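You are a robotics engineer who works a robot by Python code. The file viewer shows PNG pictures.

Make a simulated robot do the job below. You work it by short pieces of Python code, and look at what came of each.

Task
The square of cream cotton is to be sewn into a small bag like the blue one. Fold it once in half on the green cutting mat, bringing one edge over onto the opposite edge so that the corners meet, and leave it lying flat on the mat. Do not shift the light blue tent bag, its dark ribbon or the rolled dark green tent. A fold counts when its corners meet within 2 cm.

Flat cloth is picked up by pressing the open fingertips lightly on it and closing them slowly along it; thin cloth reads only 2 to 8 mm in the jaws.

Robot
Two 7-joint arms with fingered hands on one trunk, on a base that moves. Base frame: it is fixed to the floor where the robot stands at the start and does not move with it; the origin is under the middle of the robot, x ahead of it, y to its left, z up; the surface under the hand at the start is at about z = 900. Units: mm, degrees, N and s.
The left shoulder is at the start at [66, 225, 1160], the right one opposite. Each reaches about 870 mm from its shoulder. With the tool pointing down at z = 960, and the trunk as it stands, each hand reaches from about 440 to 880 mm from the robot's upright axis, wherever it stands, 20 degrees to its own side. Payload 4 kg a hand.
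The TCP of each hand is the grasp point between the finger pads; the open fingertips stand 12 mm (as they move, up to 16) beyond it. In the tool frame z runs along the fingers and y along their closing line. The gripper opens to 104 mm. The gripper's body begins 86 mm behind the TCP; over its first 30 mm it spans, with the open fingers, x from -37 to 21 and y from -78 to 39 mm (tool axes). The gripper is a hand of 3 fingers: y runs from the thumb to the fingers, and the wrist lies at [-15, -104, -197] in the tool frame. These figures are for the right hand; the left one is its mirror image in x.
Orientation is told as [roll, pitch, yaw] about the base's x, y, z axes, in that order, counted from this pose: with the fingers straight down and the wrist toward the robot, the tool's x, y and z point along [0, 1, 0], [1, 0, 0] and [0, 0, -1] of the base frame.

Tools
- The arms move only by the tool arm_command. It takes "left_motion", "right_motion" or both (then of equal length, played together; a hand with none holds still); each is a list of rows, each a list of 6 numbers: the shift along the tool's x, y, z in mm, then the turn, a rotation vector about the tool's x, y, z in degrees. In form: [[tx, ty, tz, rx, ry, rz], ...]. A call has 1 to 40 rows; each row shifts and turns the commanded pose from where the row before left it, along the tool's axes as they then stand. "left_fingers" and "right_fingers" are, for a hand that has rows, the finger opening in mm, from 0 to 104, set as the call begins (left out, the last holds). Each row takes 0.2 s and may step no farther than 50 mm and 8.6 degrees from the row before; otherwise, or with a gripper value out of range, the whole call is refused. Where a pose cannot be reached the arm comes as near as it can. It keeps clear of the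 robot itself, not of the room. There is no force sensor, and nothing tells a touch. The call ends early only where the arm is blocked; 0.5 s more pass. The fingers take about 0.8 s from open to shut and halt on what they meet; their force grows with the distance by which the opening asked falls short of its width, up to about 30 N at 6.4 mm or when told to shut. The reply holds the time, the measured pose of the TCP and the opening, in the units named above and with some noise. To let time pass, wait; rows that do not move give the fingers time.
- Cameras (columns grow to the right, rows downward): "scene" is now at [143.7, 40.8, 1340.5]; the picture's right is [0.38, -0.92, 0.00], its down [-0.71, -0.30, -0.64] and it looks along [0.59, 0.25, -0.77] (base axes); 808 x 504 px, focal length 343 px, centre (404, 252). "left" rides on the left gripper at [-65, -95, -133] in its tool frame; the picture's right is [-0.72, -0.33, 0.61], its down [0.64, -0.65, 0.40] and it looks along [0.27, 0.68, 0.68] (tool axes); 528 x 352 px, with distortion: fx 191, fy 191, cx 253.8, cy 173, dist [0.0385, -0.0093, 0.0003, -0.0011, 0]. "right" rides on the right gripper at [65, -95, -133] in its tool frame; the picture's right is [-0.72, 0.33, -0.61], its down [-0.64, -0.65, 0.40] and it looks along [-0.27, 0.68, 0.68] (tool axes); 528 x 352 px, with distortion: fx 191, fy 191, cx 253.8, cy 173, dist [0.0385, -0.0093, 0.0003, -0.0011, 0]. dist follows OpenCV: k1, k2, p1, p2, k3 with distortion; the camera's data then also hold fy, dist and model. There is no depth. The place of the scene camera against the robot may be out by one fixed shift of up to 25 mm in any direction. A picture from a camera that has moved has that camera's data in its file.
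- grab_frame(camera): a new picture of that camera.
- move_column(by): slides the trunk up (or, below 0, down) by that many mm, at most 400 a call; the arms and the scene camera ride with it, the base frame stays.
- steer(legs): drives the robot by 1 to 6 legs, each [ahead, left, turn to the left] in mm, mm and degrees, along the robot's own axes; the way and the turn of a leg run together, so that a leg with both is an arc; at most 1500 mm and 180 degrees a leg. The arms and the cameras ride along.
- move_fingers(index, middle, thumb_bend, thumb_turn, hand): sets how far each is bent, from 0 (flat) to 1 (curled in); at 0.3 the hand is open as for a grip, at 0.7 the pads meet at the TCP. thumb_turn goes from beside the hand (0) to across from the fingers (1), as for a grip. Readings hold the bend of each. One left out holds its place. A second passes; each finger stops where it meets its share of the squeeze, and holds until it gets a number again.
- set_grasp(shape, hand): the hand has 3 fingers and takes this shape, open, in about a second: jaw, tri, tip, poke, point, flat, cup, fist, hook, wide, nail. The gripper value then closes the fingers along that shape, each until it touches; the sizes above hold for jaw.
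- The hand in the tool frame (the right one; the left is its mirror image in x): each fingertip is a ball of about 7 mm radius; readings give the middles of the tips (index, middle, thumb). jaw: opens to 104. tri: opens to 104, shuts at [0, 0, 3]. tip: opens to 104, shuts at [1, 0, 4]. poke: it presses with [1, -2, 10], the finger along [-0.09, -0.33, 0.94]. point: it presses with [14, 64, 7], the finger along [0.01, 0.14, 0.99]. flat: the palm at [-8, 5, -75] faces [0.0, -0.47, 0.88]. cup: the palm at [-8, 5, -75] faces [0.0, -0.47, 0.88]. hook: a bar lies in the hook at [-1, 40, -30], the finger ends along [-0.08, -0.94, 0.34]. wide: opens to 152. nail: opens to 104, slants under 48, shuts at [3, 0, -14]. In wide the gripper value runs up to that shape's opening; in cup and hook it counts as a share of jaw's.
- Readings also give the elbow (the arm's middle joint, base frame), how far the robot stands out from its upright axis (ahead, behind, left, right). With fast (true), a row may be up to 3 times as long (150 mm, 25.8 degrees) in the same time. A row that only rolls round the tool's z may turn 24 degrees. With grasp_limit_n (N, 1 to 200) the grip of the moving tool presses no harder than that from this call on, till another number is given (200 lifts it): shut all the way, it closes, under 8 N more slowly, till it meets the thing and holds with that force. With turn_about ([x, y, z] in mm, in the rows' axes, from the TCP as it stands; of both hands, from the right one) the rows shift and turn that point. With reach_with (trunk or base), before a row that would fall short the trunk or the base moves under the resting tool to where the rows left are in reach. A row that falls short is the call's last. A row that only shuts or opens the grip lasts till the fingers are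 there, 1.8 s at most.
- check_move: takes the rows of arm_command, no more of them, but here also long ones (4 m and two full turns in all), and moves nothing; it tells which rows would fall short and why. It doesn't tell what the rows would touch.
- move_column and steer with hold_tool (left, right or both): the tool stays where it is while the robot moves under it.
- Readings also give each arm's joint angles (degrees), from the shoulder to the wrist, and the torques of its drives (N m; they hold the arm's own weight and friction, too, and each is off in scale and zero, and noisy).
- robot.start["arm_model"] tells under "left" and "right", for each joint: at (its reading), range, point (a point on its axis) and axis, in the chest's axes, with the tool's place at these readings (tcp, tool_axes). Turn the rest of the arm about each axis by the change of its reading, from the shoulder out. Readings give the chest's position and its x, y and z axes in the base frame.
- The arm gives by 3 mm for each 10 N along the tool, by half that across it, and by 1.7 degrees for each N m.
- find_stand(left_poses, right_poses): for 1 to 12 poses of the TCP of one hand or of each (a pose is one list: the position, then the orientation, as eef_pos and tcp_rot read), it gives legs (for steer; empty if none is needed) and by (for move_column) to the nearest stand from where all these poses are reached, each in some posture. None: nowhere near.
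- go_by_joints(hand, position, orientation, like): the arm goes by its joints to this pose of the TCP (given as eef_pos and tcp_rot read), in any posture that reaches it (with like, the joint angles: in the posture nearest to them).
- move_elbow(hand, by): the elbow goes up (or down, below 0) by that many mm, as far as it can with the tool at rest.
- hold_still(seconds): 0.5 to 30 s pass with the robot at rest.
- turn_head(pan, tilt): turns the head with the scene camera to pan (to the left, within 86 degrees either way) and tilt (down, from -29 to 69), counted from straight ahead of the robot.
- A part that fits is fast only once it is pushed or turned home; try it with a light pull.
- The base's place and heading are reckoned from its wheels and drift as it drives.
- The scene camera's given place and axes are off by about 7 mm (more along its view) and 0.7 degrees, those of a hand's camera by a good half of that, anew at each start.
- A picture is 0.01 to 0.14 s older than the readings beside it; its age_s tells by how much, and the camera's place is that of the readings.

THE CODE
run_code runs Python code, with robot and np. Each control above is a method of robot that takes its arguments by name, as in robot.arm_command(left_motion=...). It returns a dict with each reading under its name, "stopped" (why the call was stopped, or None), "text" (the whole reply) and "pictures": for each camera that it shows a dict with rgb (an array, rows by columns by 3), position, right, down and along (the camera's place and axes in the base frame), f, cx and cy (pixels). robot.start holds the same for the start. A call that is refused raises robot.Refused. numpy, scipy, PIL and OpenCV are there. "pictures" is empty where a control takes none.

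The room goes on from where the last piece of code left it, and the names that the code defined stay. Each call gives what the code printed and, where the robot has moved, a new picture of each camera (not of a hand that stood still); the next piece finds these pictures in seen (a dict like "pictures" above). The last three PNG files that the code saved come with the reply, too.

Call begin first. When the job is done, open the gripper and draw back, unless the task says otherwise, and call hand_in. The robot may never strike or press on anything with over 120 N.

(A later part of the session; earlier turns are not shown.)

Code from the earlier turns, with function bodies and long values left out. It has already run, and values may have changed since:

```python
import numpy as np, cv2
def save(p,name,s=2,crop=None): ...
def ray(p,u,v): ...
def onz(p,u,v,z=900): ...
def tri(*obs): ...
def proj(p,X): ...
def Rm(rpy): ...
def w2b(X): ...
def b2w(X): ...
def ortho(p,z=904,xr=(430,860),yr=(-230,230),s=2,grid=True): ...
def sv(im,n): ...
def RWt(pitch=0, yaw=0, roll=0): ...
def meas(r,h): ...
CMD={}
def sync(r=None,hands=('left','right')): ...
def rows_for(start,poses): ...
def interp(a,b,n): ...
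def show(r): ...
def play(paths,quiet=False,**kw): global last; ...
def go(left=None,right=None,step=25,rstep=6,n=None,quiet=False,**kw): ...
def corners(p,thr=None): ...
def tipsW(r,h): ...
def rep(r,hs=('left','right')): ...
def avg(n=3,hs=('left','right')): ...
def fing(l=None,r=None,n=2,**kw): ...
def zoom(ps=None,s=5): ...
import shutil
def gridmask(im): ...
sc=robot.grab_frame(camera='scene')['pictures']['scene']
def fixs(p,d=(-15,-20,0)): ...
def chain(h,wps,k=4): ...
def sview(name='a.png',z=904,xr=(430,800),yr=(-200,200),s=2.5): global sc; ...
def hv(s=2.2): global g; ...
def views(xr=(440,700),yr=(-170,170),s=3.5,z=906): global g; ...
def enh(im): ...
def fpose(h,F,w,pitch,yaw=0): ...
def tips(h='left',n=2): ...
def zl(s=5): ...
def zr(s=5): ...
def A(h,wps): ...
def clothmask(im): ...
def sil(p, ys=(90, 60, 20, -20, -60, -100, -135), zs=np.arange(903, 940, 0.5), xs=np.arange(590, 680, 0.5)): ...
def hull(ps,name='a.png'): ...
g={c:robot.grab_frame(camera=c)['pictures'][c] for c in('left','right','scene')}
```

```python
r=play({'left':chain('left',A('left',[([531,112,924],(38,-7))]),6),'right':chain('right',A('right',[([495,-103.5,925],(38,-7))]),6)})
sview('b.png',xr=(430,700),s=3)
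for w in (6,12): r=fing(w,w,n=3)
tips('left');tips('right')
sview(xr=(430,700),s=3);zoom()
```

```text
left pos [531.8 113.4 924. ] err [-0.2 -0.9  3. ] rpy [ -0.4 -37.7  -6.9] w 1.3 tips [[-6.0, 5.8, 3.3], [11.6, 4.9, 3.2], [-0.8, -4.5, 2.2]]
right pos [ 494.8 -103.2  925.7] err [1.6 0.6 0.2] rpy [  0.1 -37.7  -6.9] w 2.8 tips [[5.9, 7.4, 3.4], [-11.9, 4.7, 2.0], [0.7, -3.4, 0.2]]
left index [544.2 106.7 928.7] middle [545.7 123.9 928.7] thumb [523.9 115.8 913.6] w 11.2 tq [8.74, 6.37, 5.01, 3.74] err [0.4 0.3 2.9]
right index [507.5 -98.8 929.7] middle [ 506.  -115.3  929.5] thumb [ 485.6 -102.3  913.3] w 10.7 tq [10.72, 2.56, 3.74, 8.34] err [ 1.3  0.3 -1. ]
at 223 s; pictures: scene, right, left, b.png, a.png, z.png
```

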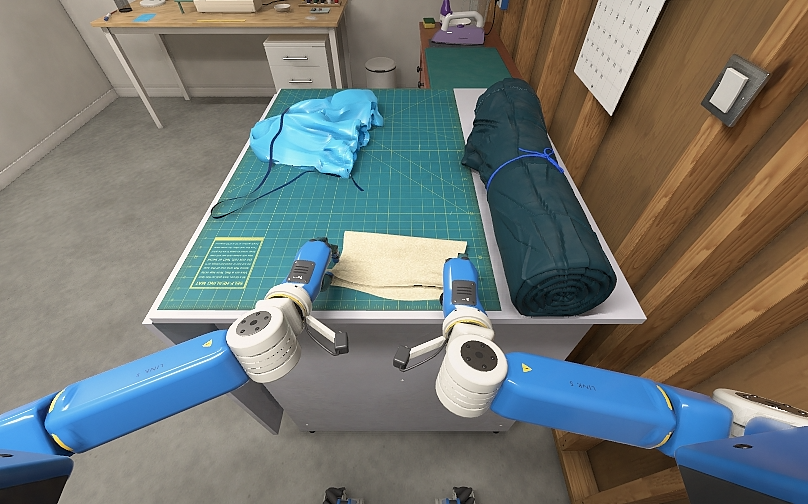

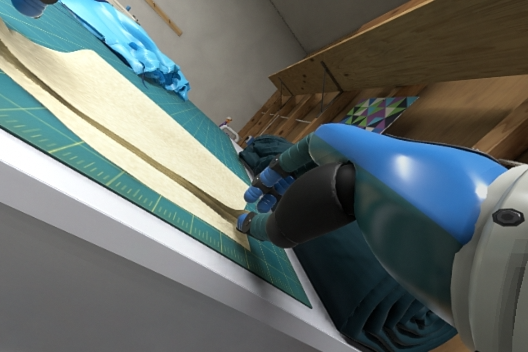

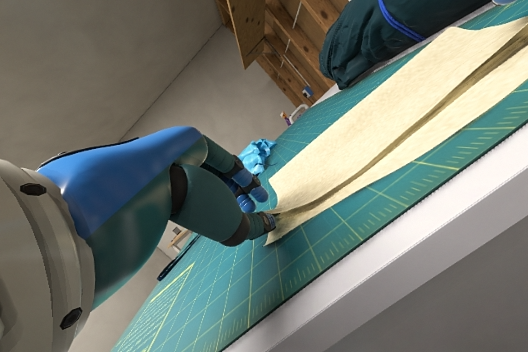

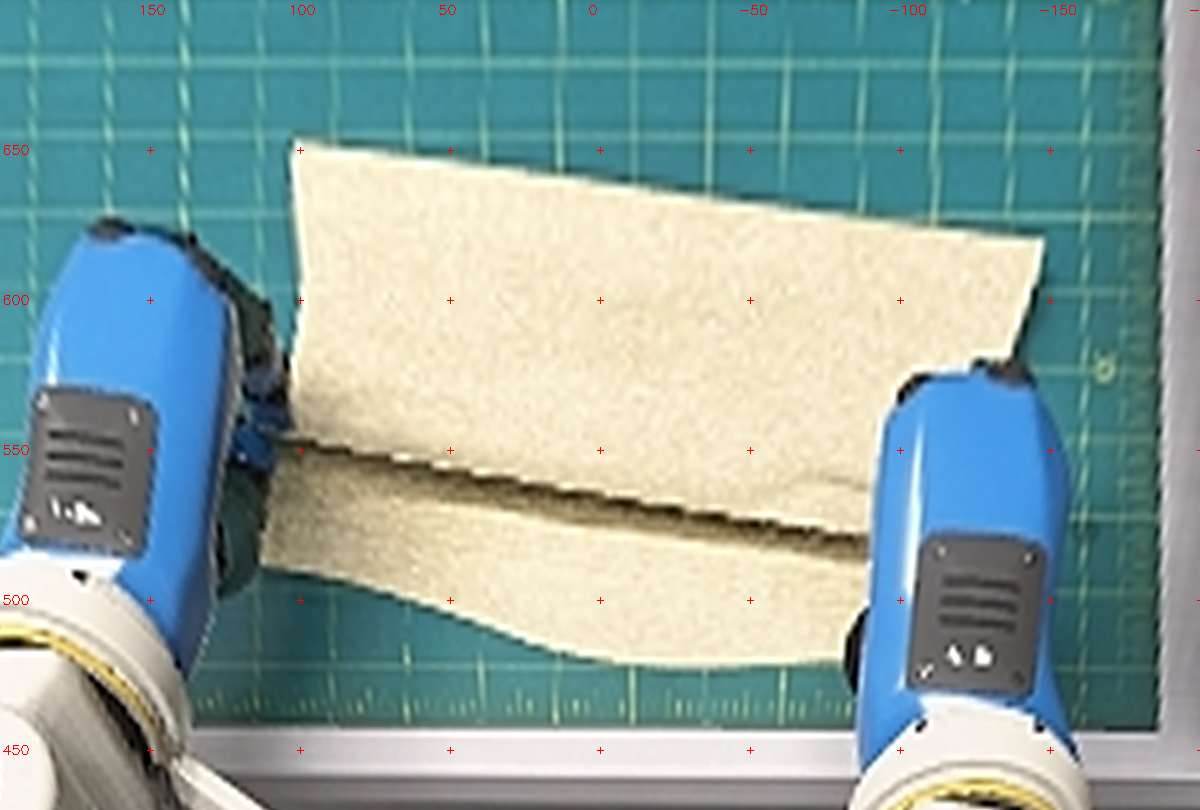

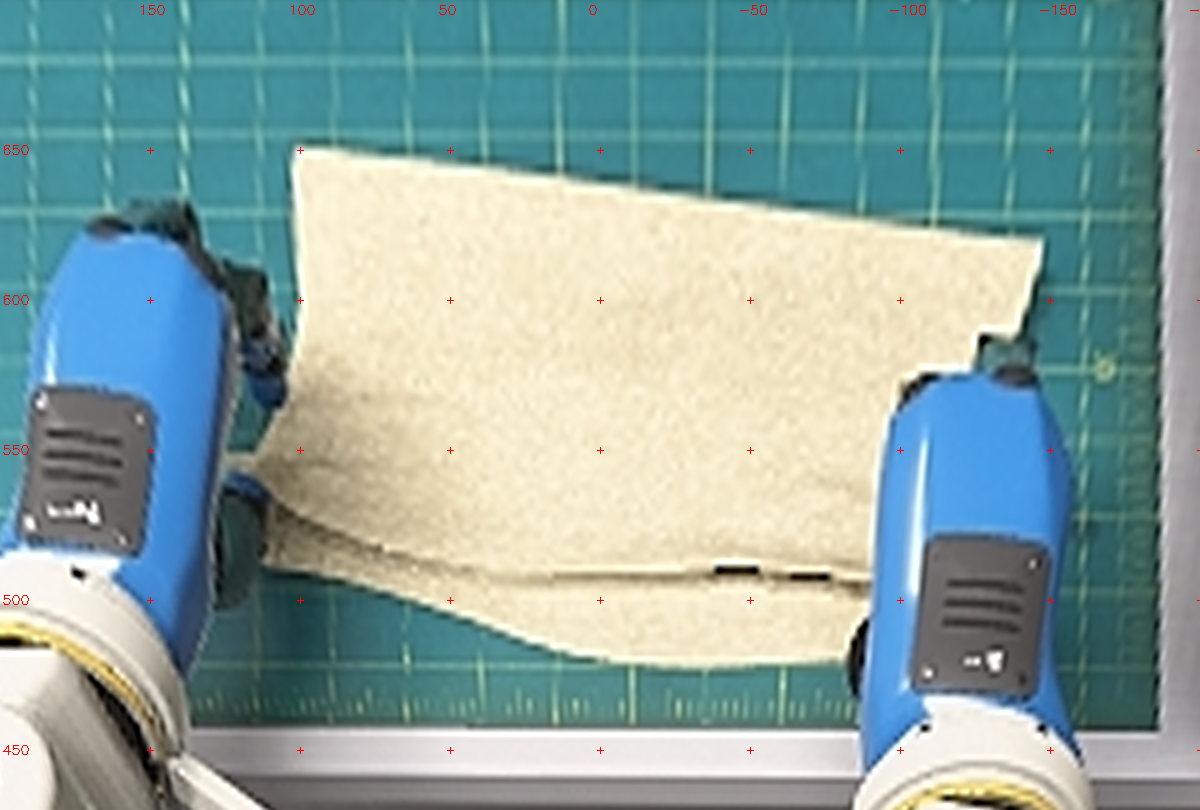

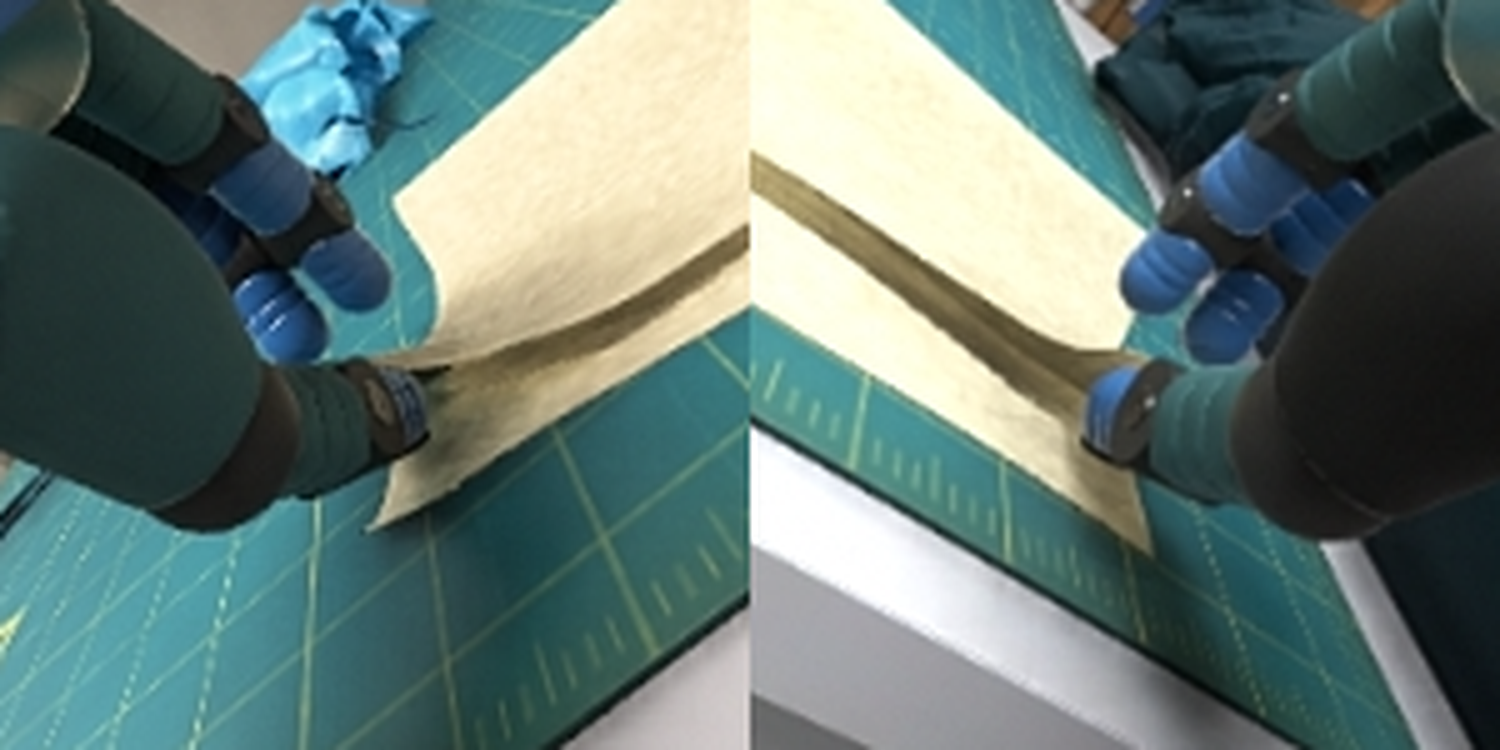

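```python
r=go(left=CMD['left'][0]+[-2,0,2.5],right=CMD['right'][0]+[-2,0,3],n=2,quiet=True)
r=go(left=CMD['left'][0]+[-14,3,0],right=CMD['right'][0]+[-14,-2,0],n=7,quiet=True)
zoom();shutil.copy('z.png','y.png')
r=go(left=CMD['left'][0]+[-20,4,1],right=CMD['right'][0]+[-20,-2,1],n=8)
print(b2w(r['right_elbow']),r['stands out'])
sview(xr=(430,700),s=3);zoom()
```

```text
left pos [495.2 123.8 929.2] err [-0.8  2.5  4.7] rpy [ -0.3 -37.7  -6.9] w 11.2 tips [[-6.4, 13.0, 4.0], [10.8, 12.5, 3.6], [0.1, -13.1, 2.9]]
right pos [ 457.3 -106.6  928.4] err [ 0.1  1.2 -1.1] rpy [ -0.  -37.6  -7. ] w 10.5 tips [[6.2, 12.9, 3.4], [-10.4, 13.2, 3.9], [0.1, -14.0, 3.4]]
[ 197.9 -412.4  990.3] [523.0, 345.0, 532.0, 482.0]
at 228 s; pictures: scene, right, left, y.png, a.png, z.png
```

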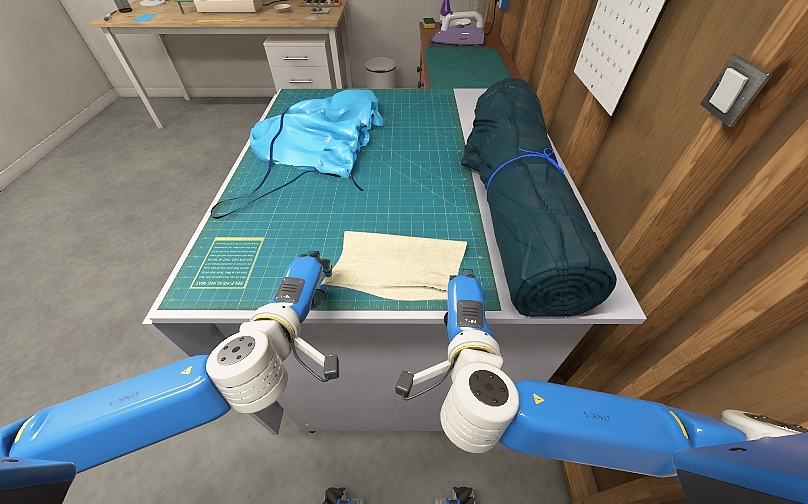

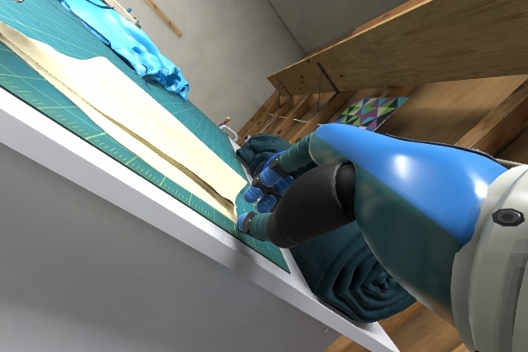

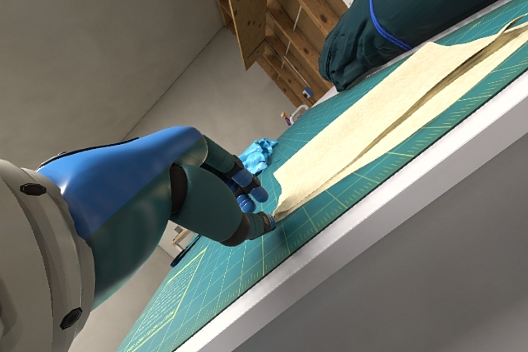

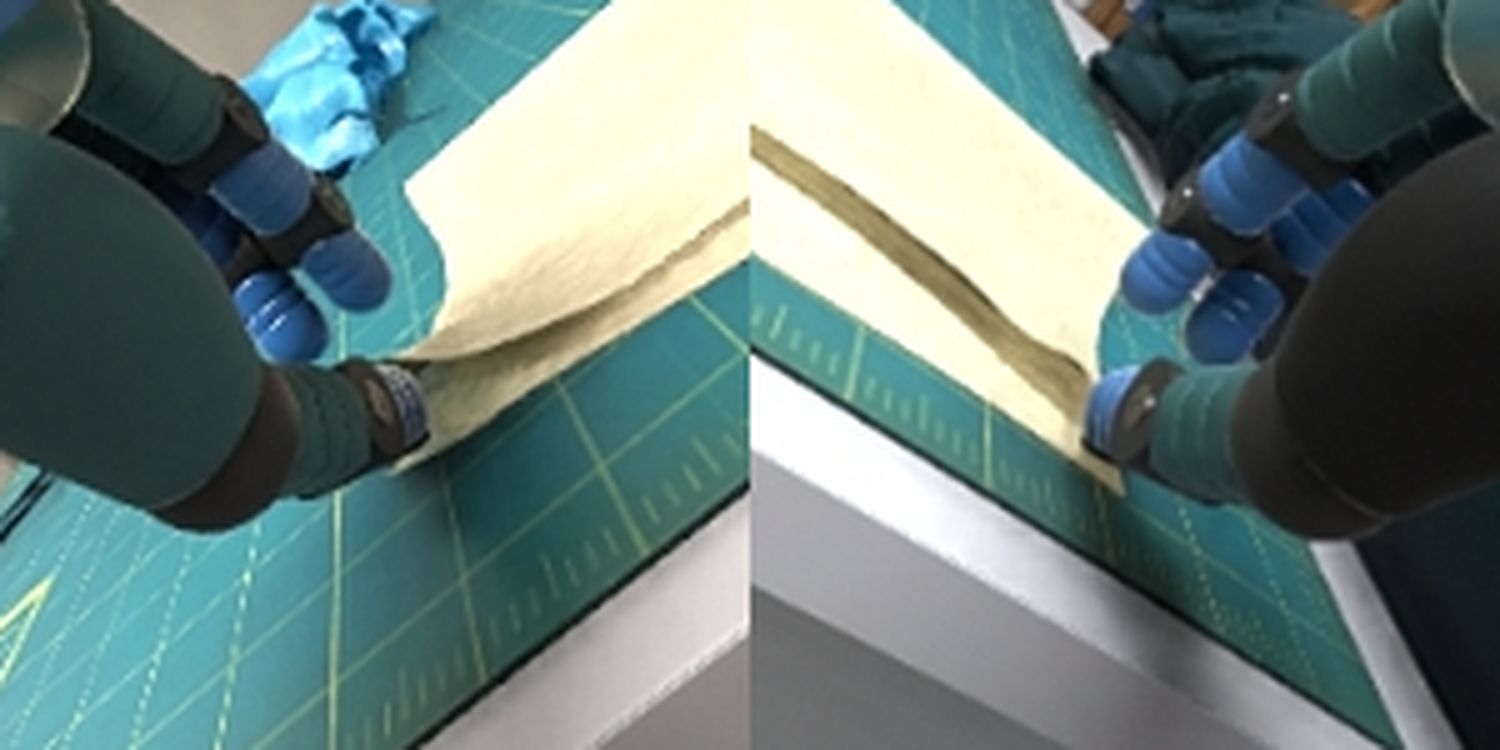

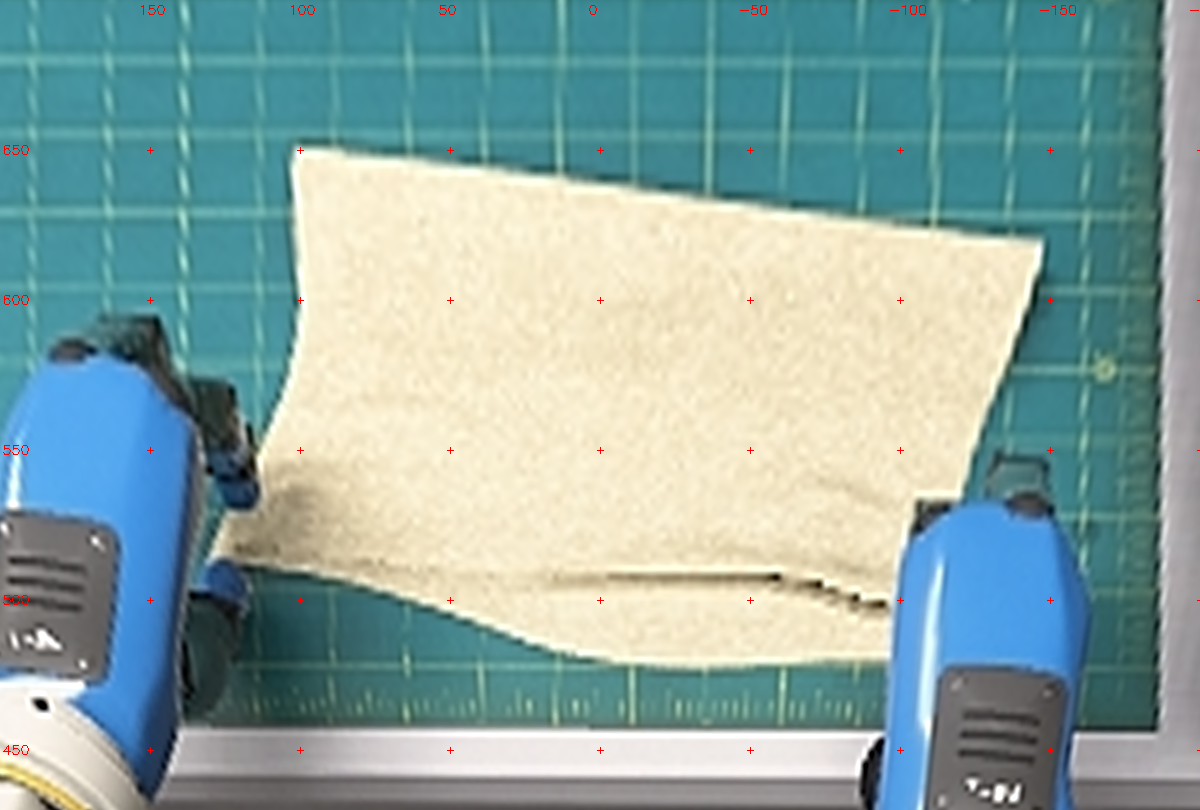

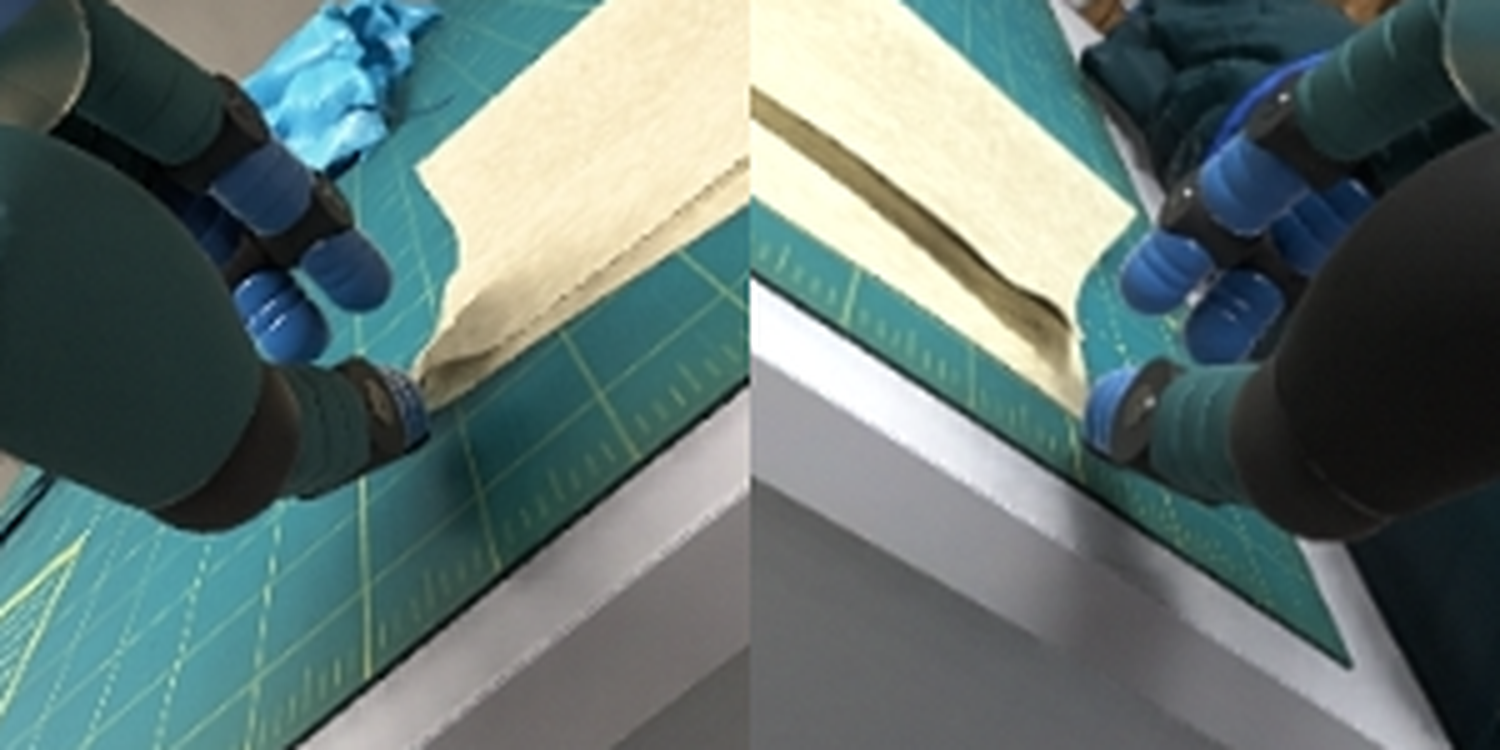

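```python
r=go(left=CMD['left'][0]+[-6,0,3],right=CMD['right'][0]+[-4,0,3],n=2,quiet=True)
r=go(left=CMD['left'][0]+[0,0,45],right=CMD['right'][0]+[0,0,45],step=10,quiet=True)
r=go(left=([545,165,1000],RWt(8)),right=([525,-125,1005],RWt(8)),step=15,rstep=4)
print(b2w(r['right_elbow']),r['stands out'])
views()
```

```text
left pos [ 545.5  166.5 1004.6] err [0.5 1.5 4.6] rpy [-0.2 -7.7  0.2] w 11.2 tips [[-6.4, 13.0, 4.0], [10.8, 12.5, 3.6], [0.1, -13.1, 2.9]]
right pos [ 526.8 -124.7 1003.7] err [ 1.8  0.3 -1.3] rpy [ 0.3 -7.7 -0.2] w 10.5 tips [[6.2, 12.9, 3.4], [-10.4, 13.2, 3.9], [0.1, -14.0, 3.4]]
[ 283.6 -408.2 1049.1] [592.0, 345.0, 530.0, 486.0]
at 232 s; pictures: scene, right, left, l.png, r.png, s.png
```

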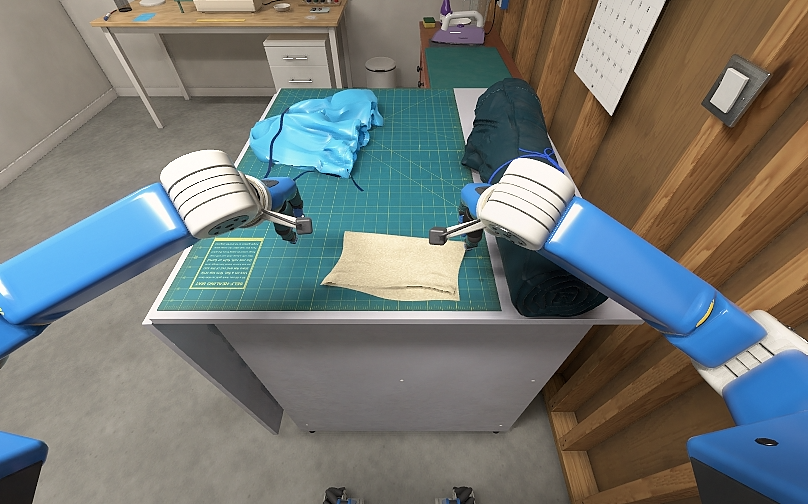

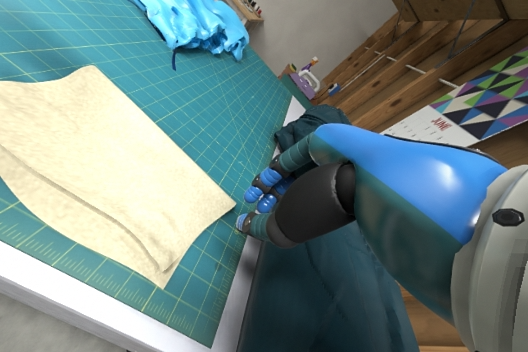

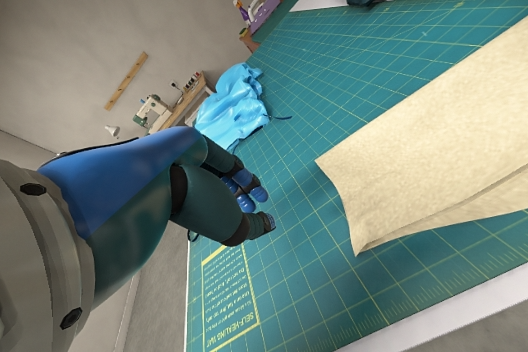

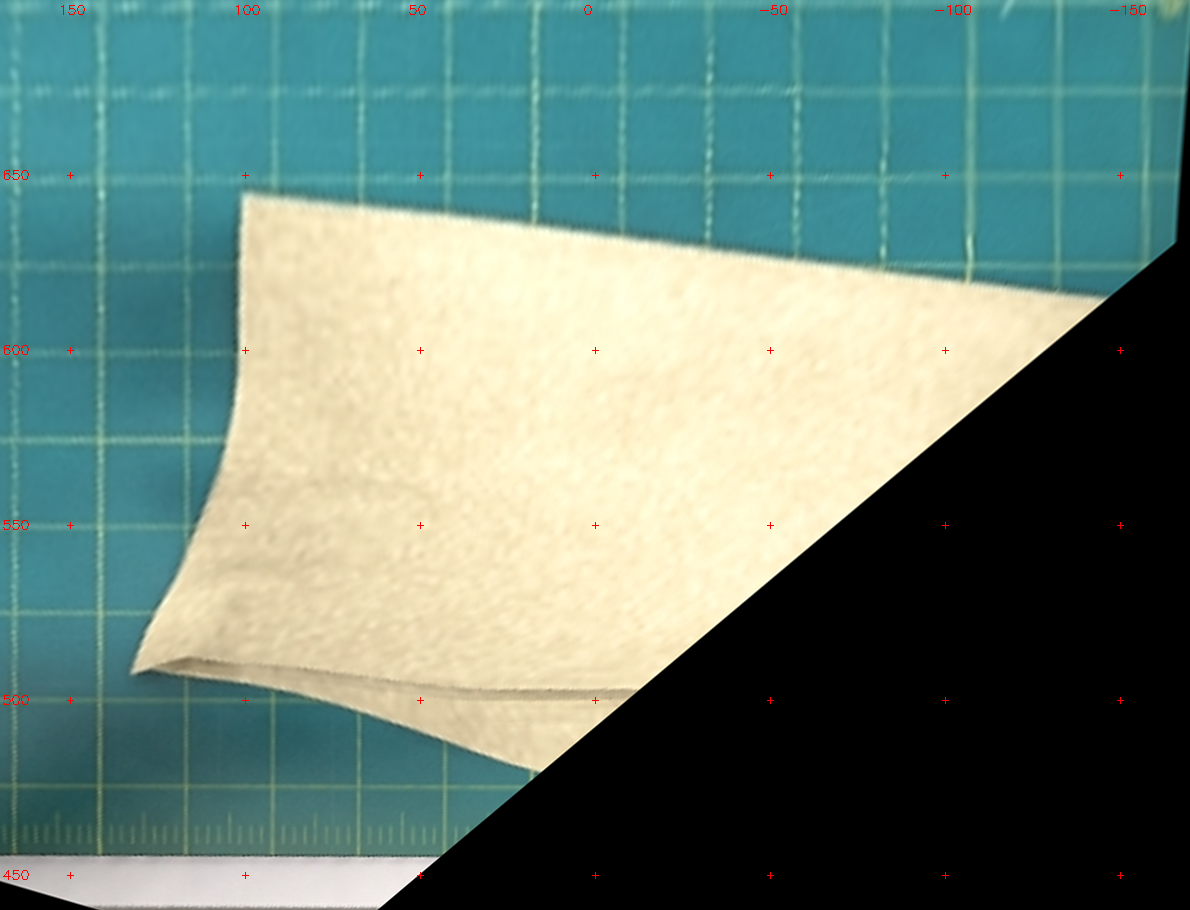

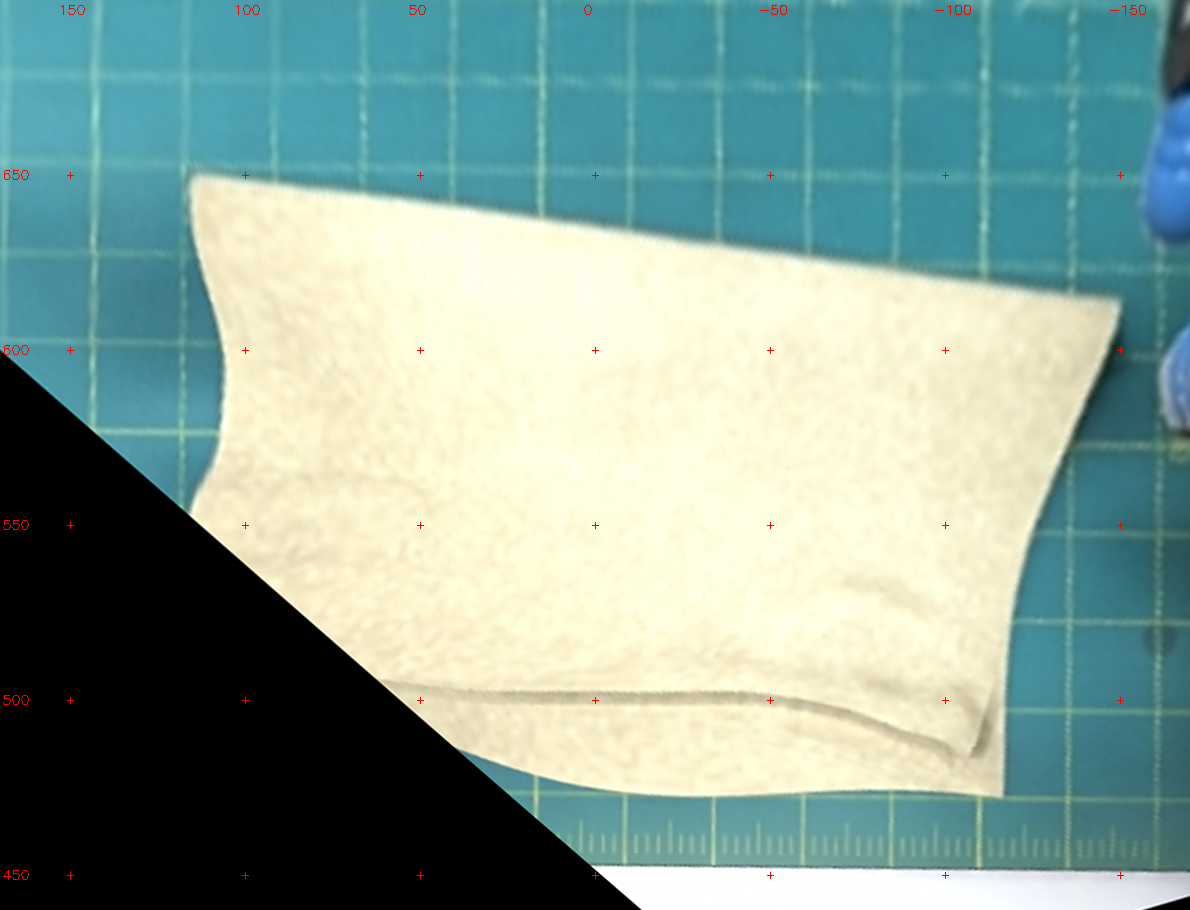

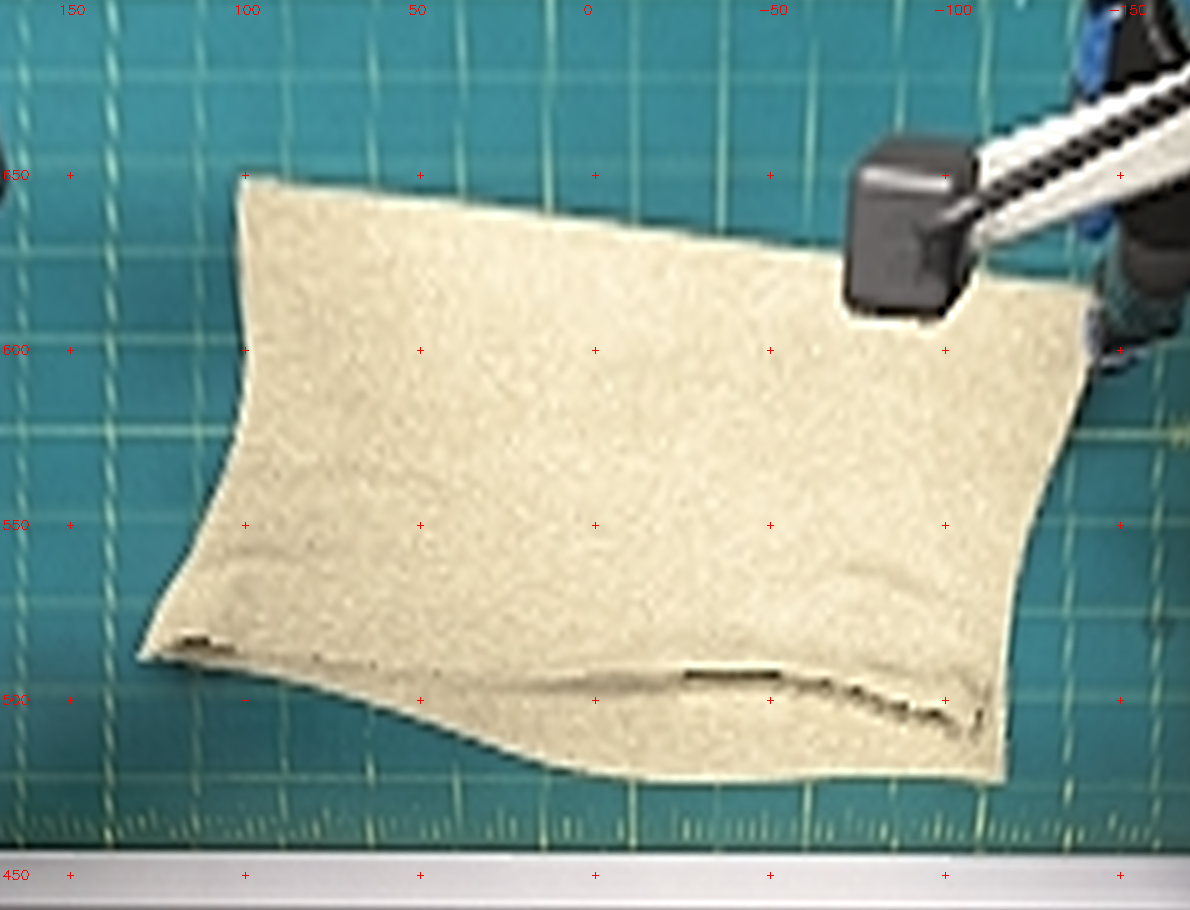

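```python
G1=g
r=go(right=([480,-90,950],RWt(38,-7)),step=15,rstep=4,quiet=True);print(b2w(r['right_elbow']),r['stands out'])
lo=robot.grab_frame(camera='right')['pictures']['right'];print(b2w(lo['position']),b2w(G1['right']['position']))
sv(np.vstack([enh(ortho(p,904,xr=(455,565),yr=(-140,110),s=5)) for p in (lo,G1['right'])]),'a.png')
save(lo,'b.png',4.5,(0,20,290,300))
```

```text
[ 220.7 -391.7  988.5] [591.0, 345.0, 531.0, 462.0]
[333.7  -5.9 995.3] [ 416.   -59.7 1123. ]
at 234 s; pictures: scene, right, a.png, b.png
```

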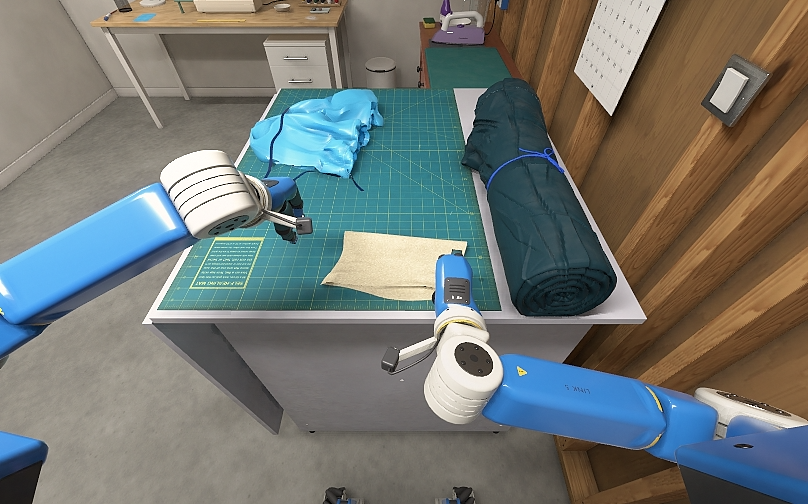

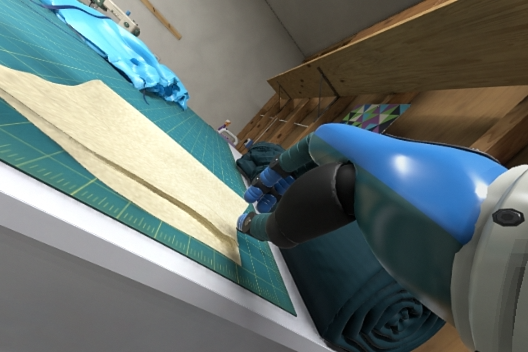

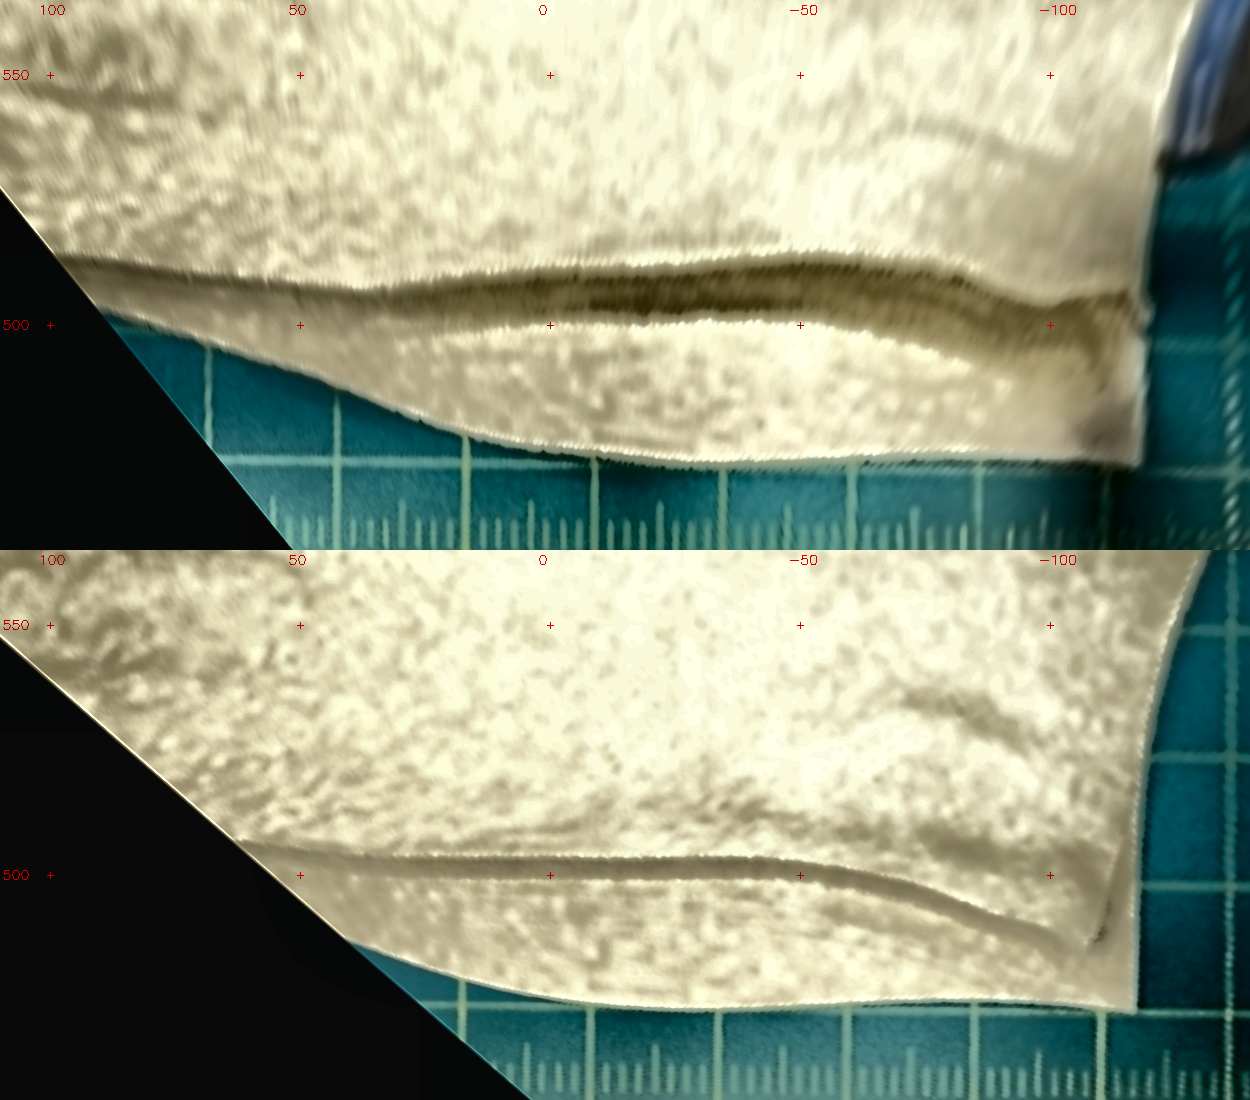

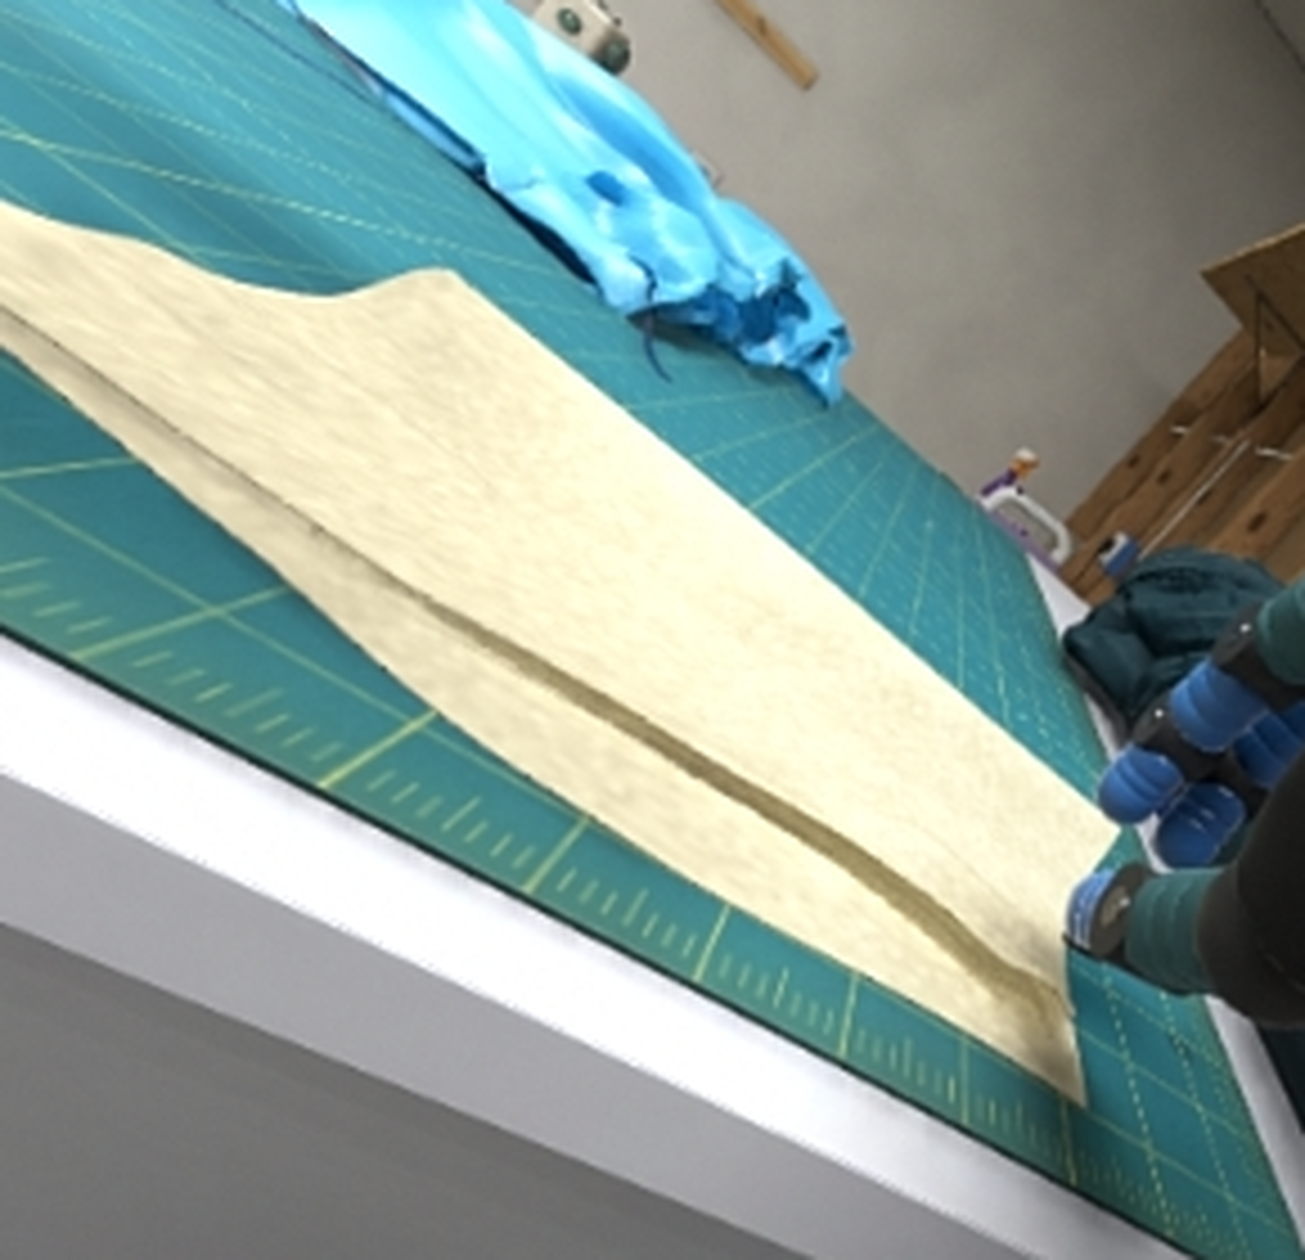

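```python
r=go(right=fpose('right',[497,-94,955],44,-6,-7),step=12,rstep=4,right_fingers=44,quiet=True);print(b2w(r['right_elbow']),r['stands out'])
r=go(right=fpose('right',[497,-94,922],44,-6,-7),step=8,quiet=True);tips('right')
def rc(name,z=904,xr=(455,545),yr=(-140,-20),s=7):
    p=robot.grab_frame(camera='right')['pictures']['right'];sv(enh(ortho(p,z,xr=xr,yr=yr,s=s)),name);return p
rc('a.png')
for z in (915,912.5,911):
    r=go(right=fpose('right',[497,-94,z],44,-6,-7),step=2,quiet=True);tips('right')
rc('b.png');zoom()
```

```text
[ 280.1 -350.4 1000.8] [591.0, 345.0, 531.0, 425.0]
right index [496.8 -87.3 921.7] middle [ 495.5 -103.5  921.1] thumb [438.4 -86.4 928.8] w 42.0 tq [12.74, 2.37, 3.54, 6.89] err [ 1.   1.3 -1. ]
right index [496.5 -87.2 915.4] middle [ 495.2 -103.4  914.8] thumb [438.1 -86.2 922.4] w 42.0 tq [12.94, 2.09, 3.1, 7.2] err [ 0.7  1.5 -0.4]
right index [496.5 -86.6 912.7] middle [ 495.3 -102.8  912.1] thumb [438.2 -85.6 919.7] w 42.0 tq [12.44, 1.82, 3.58, 7.27] err [ 0.7  2.1 -0.5]
right index [495.8 -86.6 911.4] middle [ 494.6 -102.8  910.8] thumb [437.4 -85.5 918.5] w 43.6 tq [12.7, 2.37, 3.1, 6.9] err [ 0.   2.1 -0.3]
at 246 s; pictures: scene, right, a.png, b.png, z.png
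```

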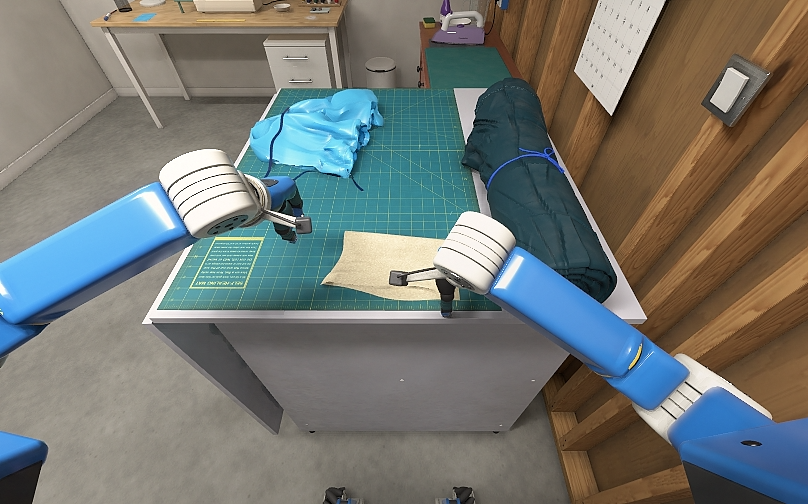

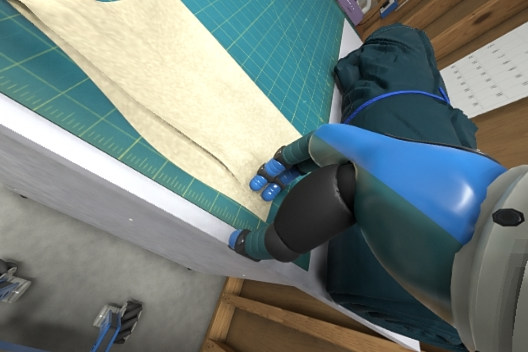

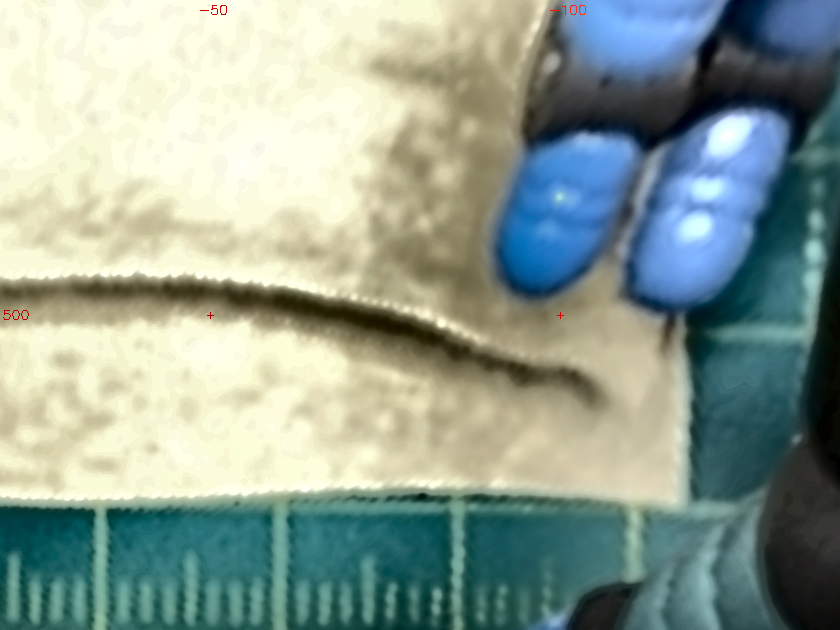

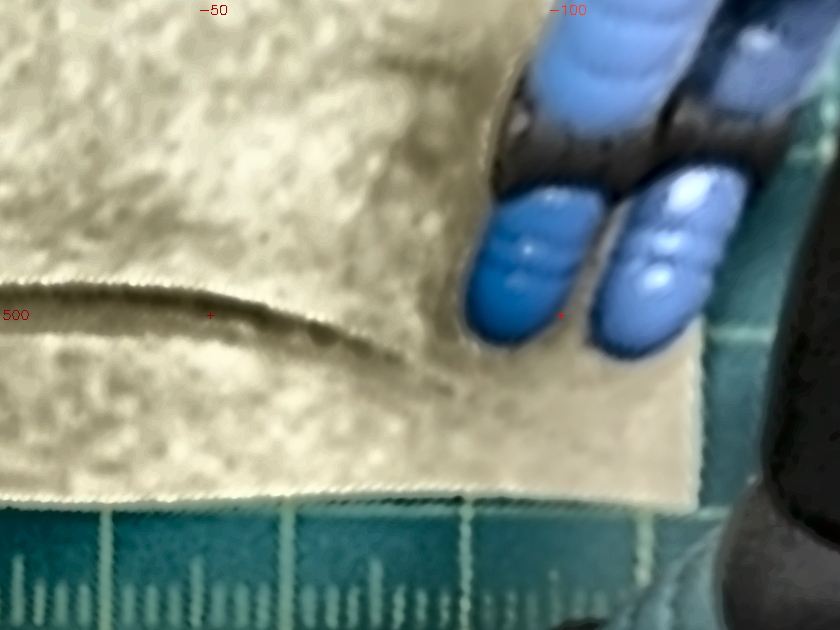

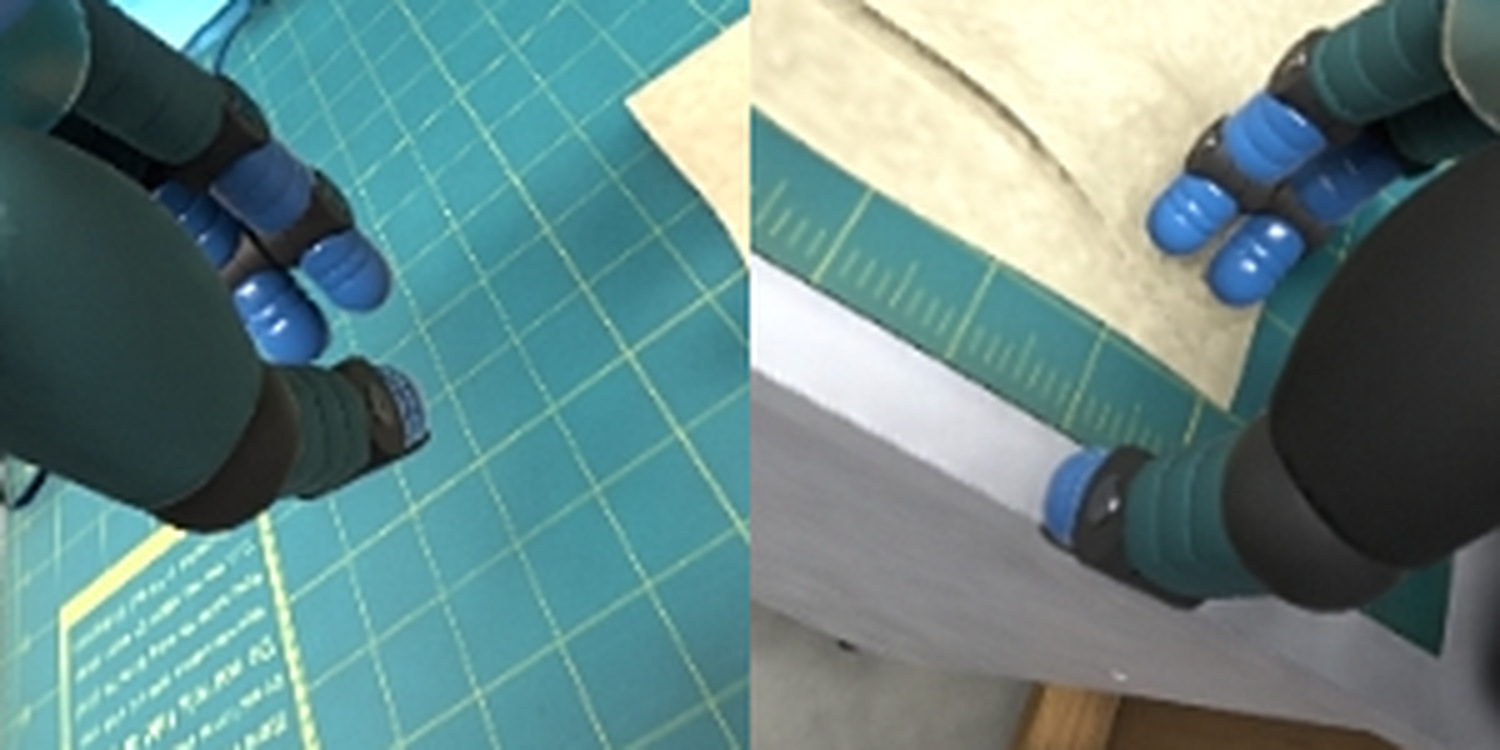

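```python
r=go(right=fpose('right',[492,-99,911],44,-6,-7),n=6,quiet=True);tips('right')
rc('a.png')
r=go(right=fpose('right',[492,-99,922],44,-6,-7),n=5,quiet=True)
r=go(right=fpose('right',[515,-99,945],44,-6,-7),n=4,quiet=True)
p1=rc('b.png');print(b2w(p1['position']))
sview('c.png',xr=(430,700),s=3)
```

```text
right index [492.  -92.6 912.1] middle [ 490.5 -109.2  911. ] thumb [433.4 -91.9 918.6] w 43.1 tq [11.86, 1.71, 3.33, 7.02] err [ 1.   0.7 -0.1]
[ 416.   -19.7 1093.2]
at 251 s; pictures: scene, right, a.png, b.png, c.png
```

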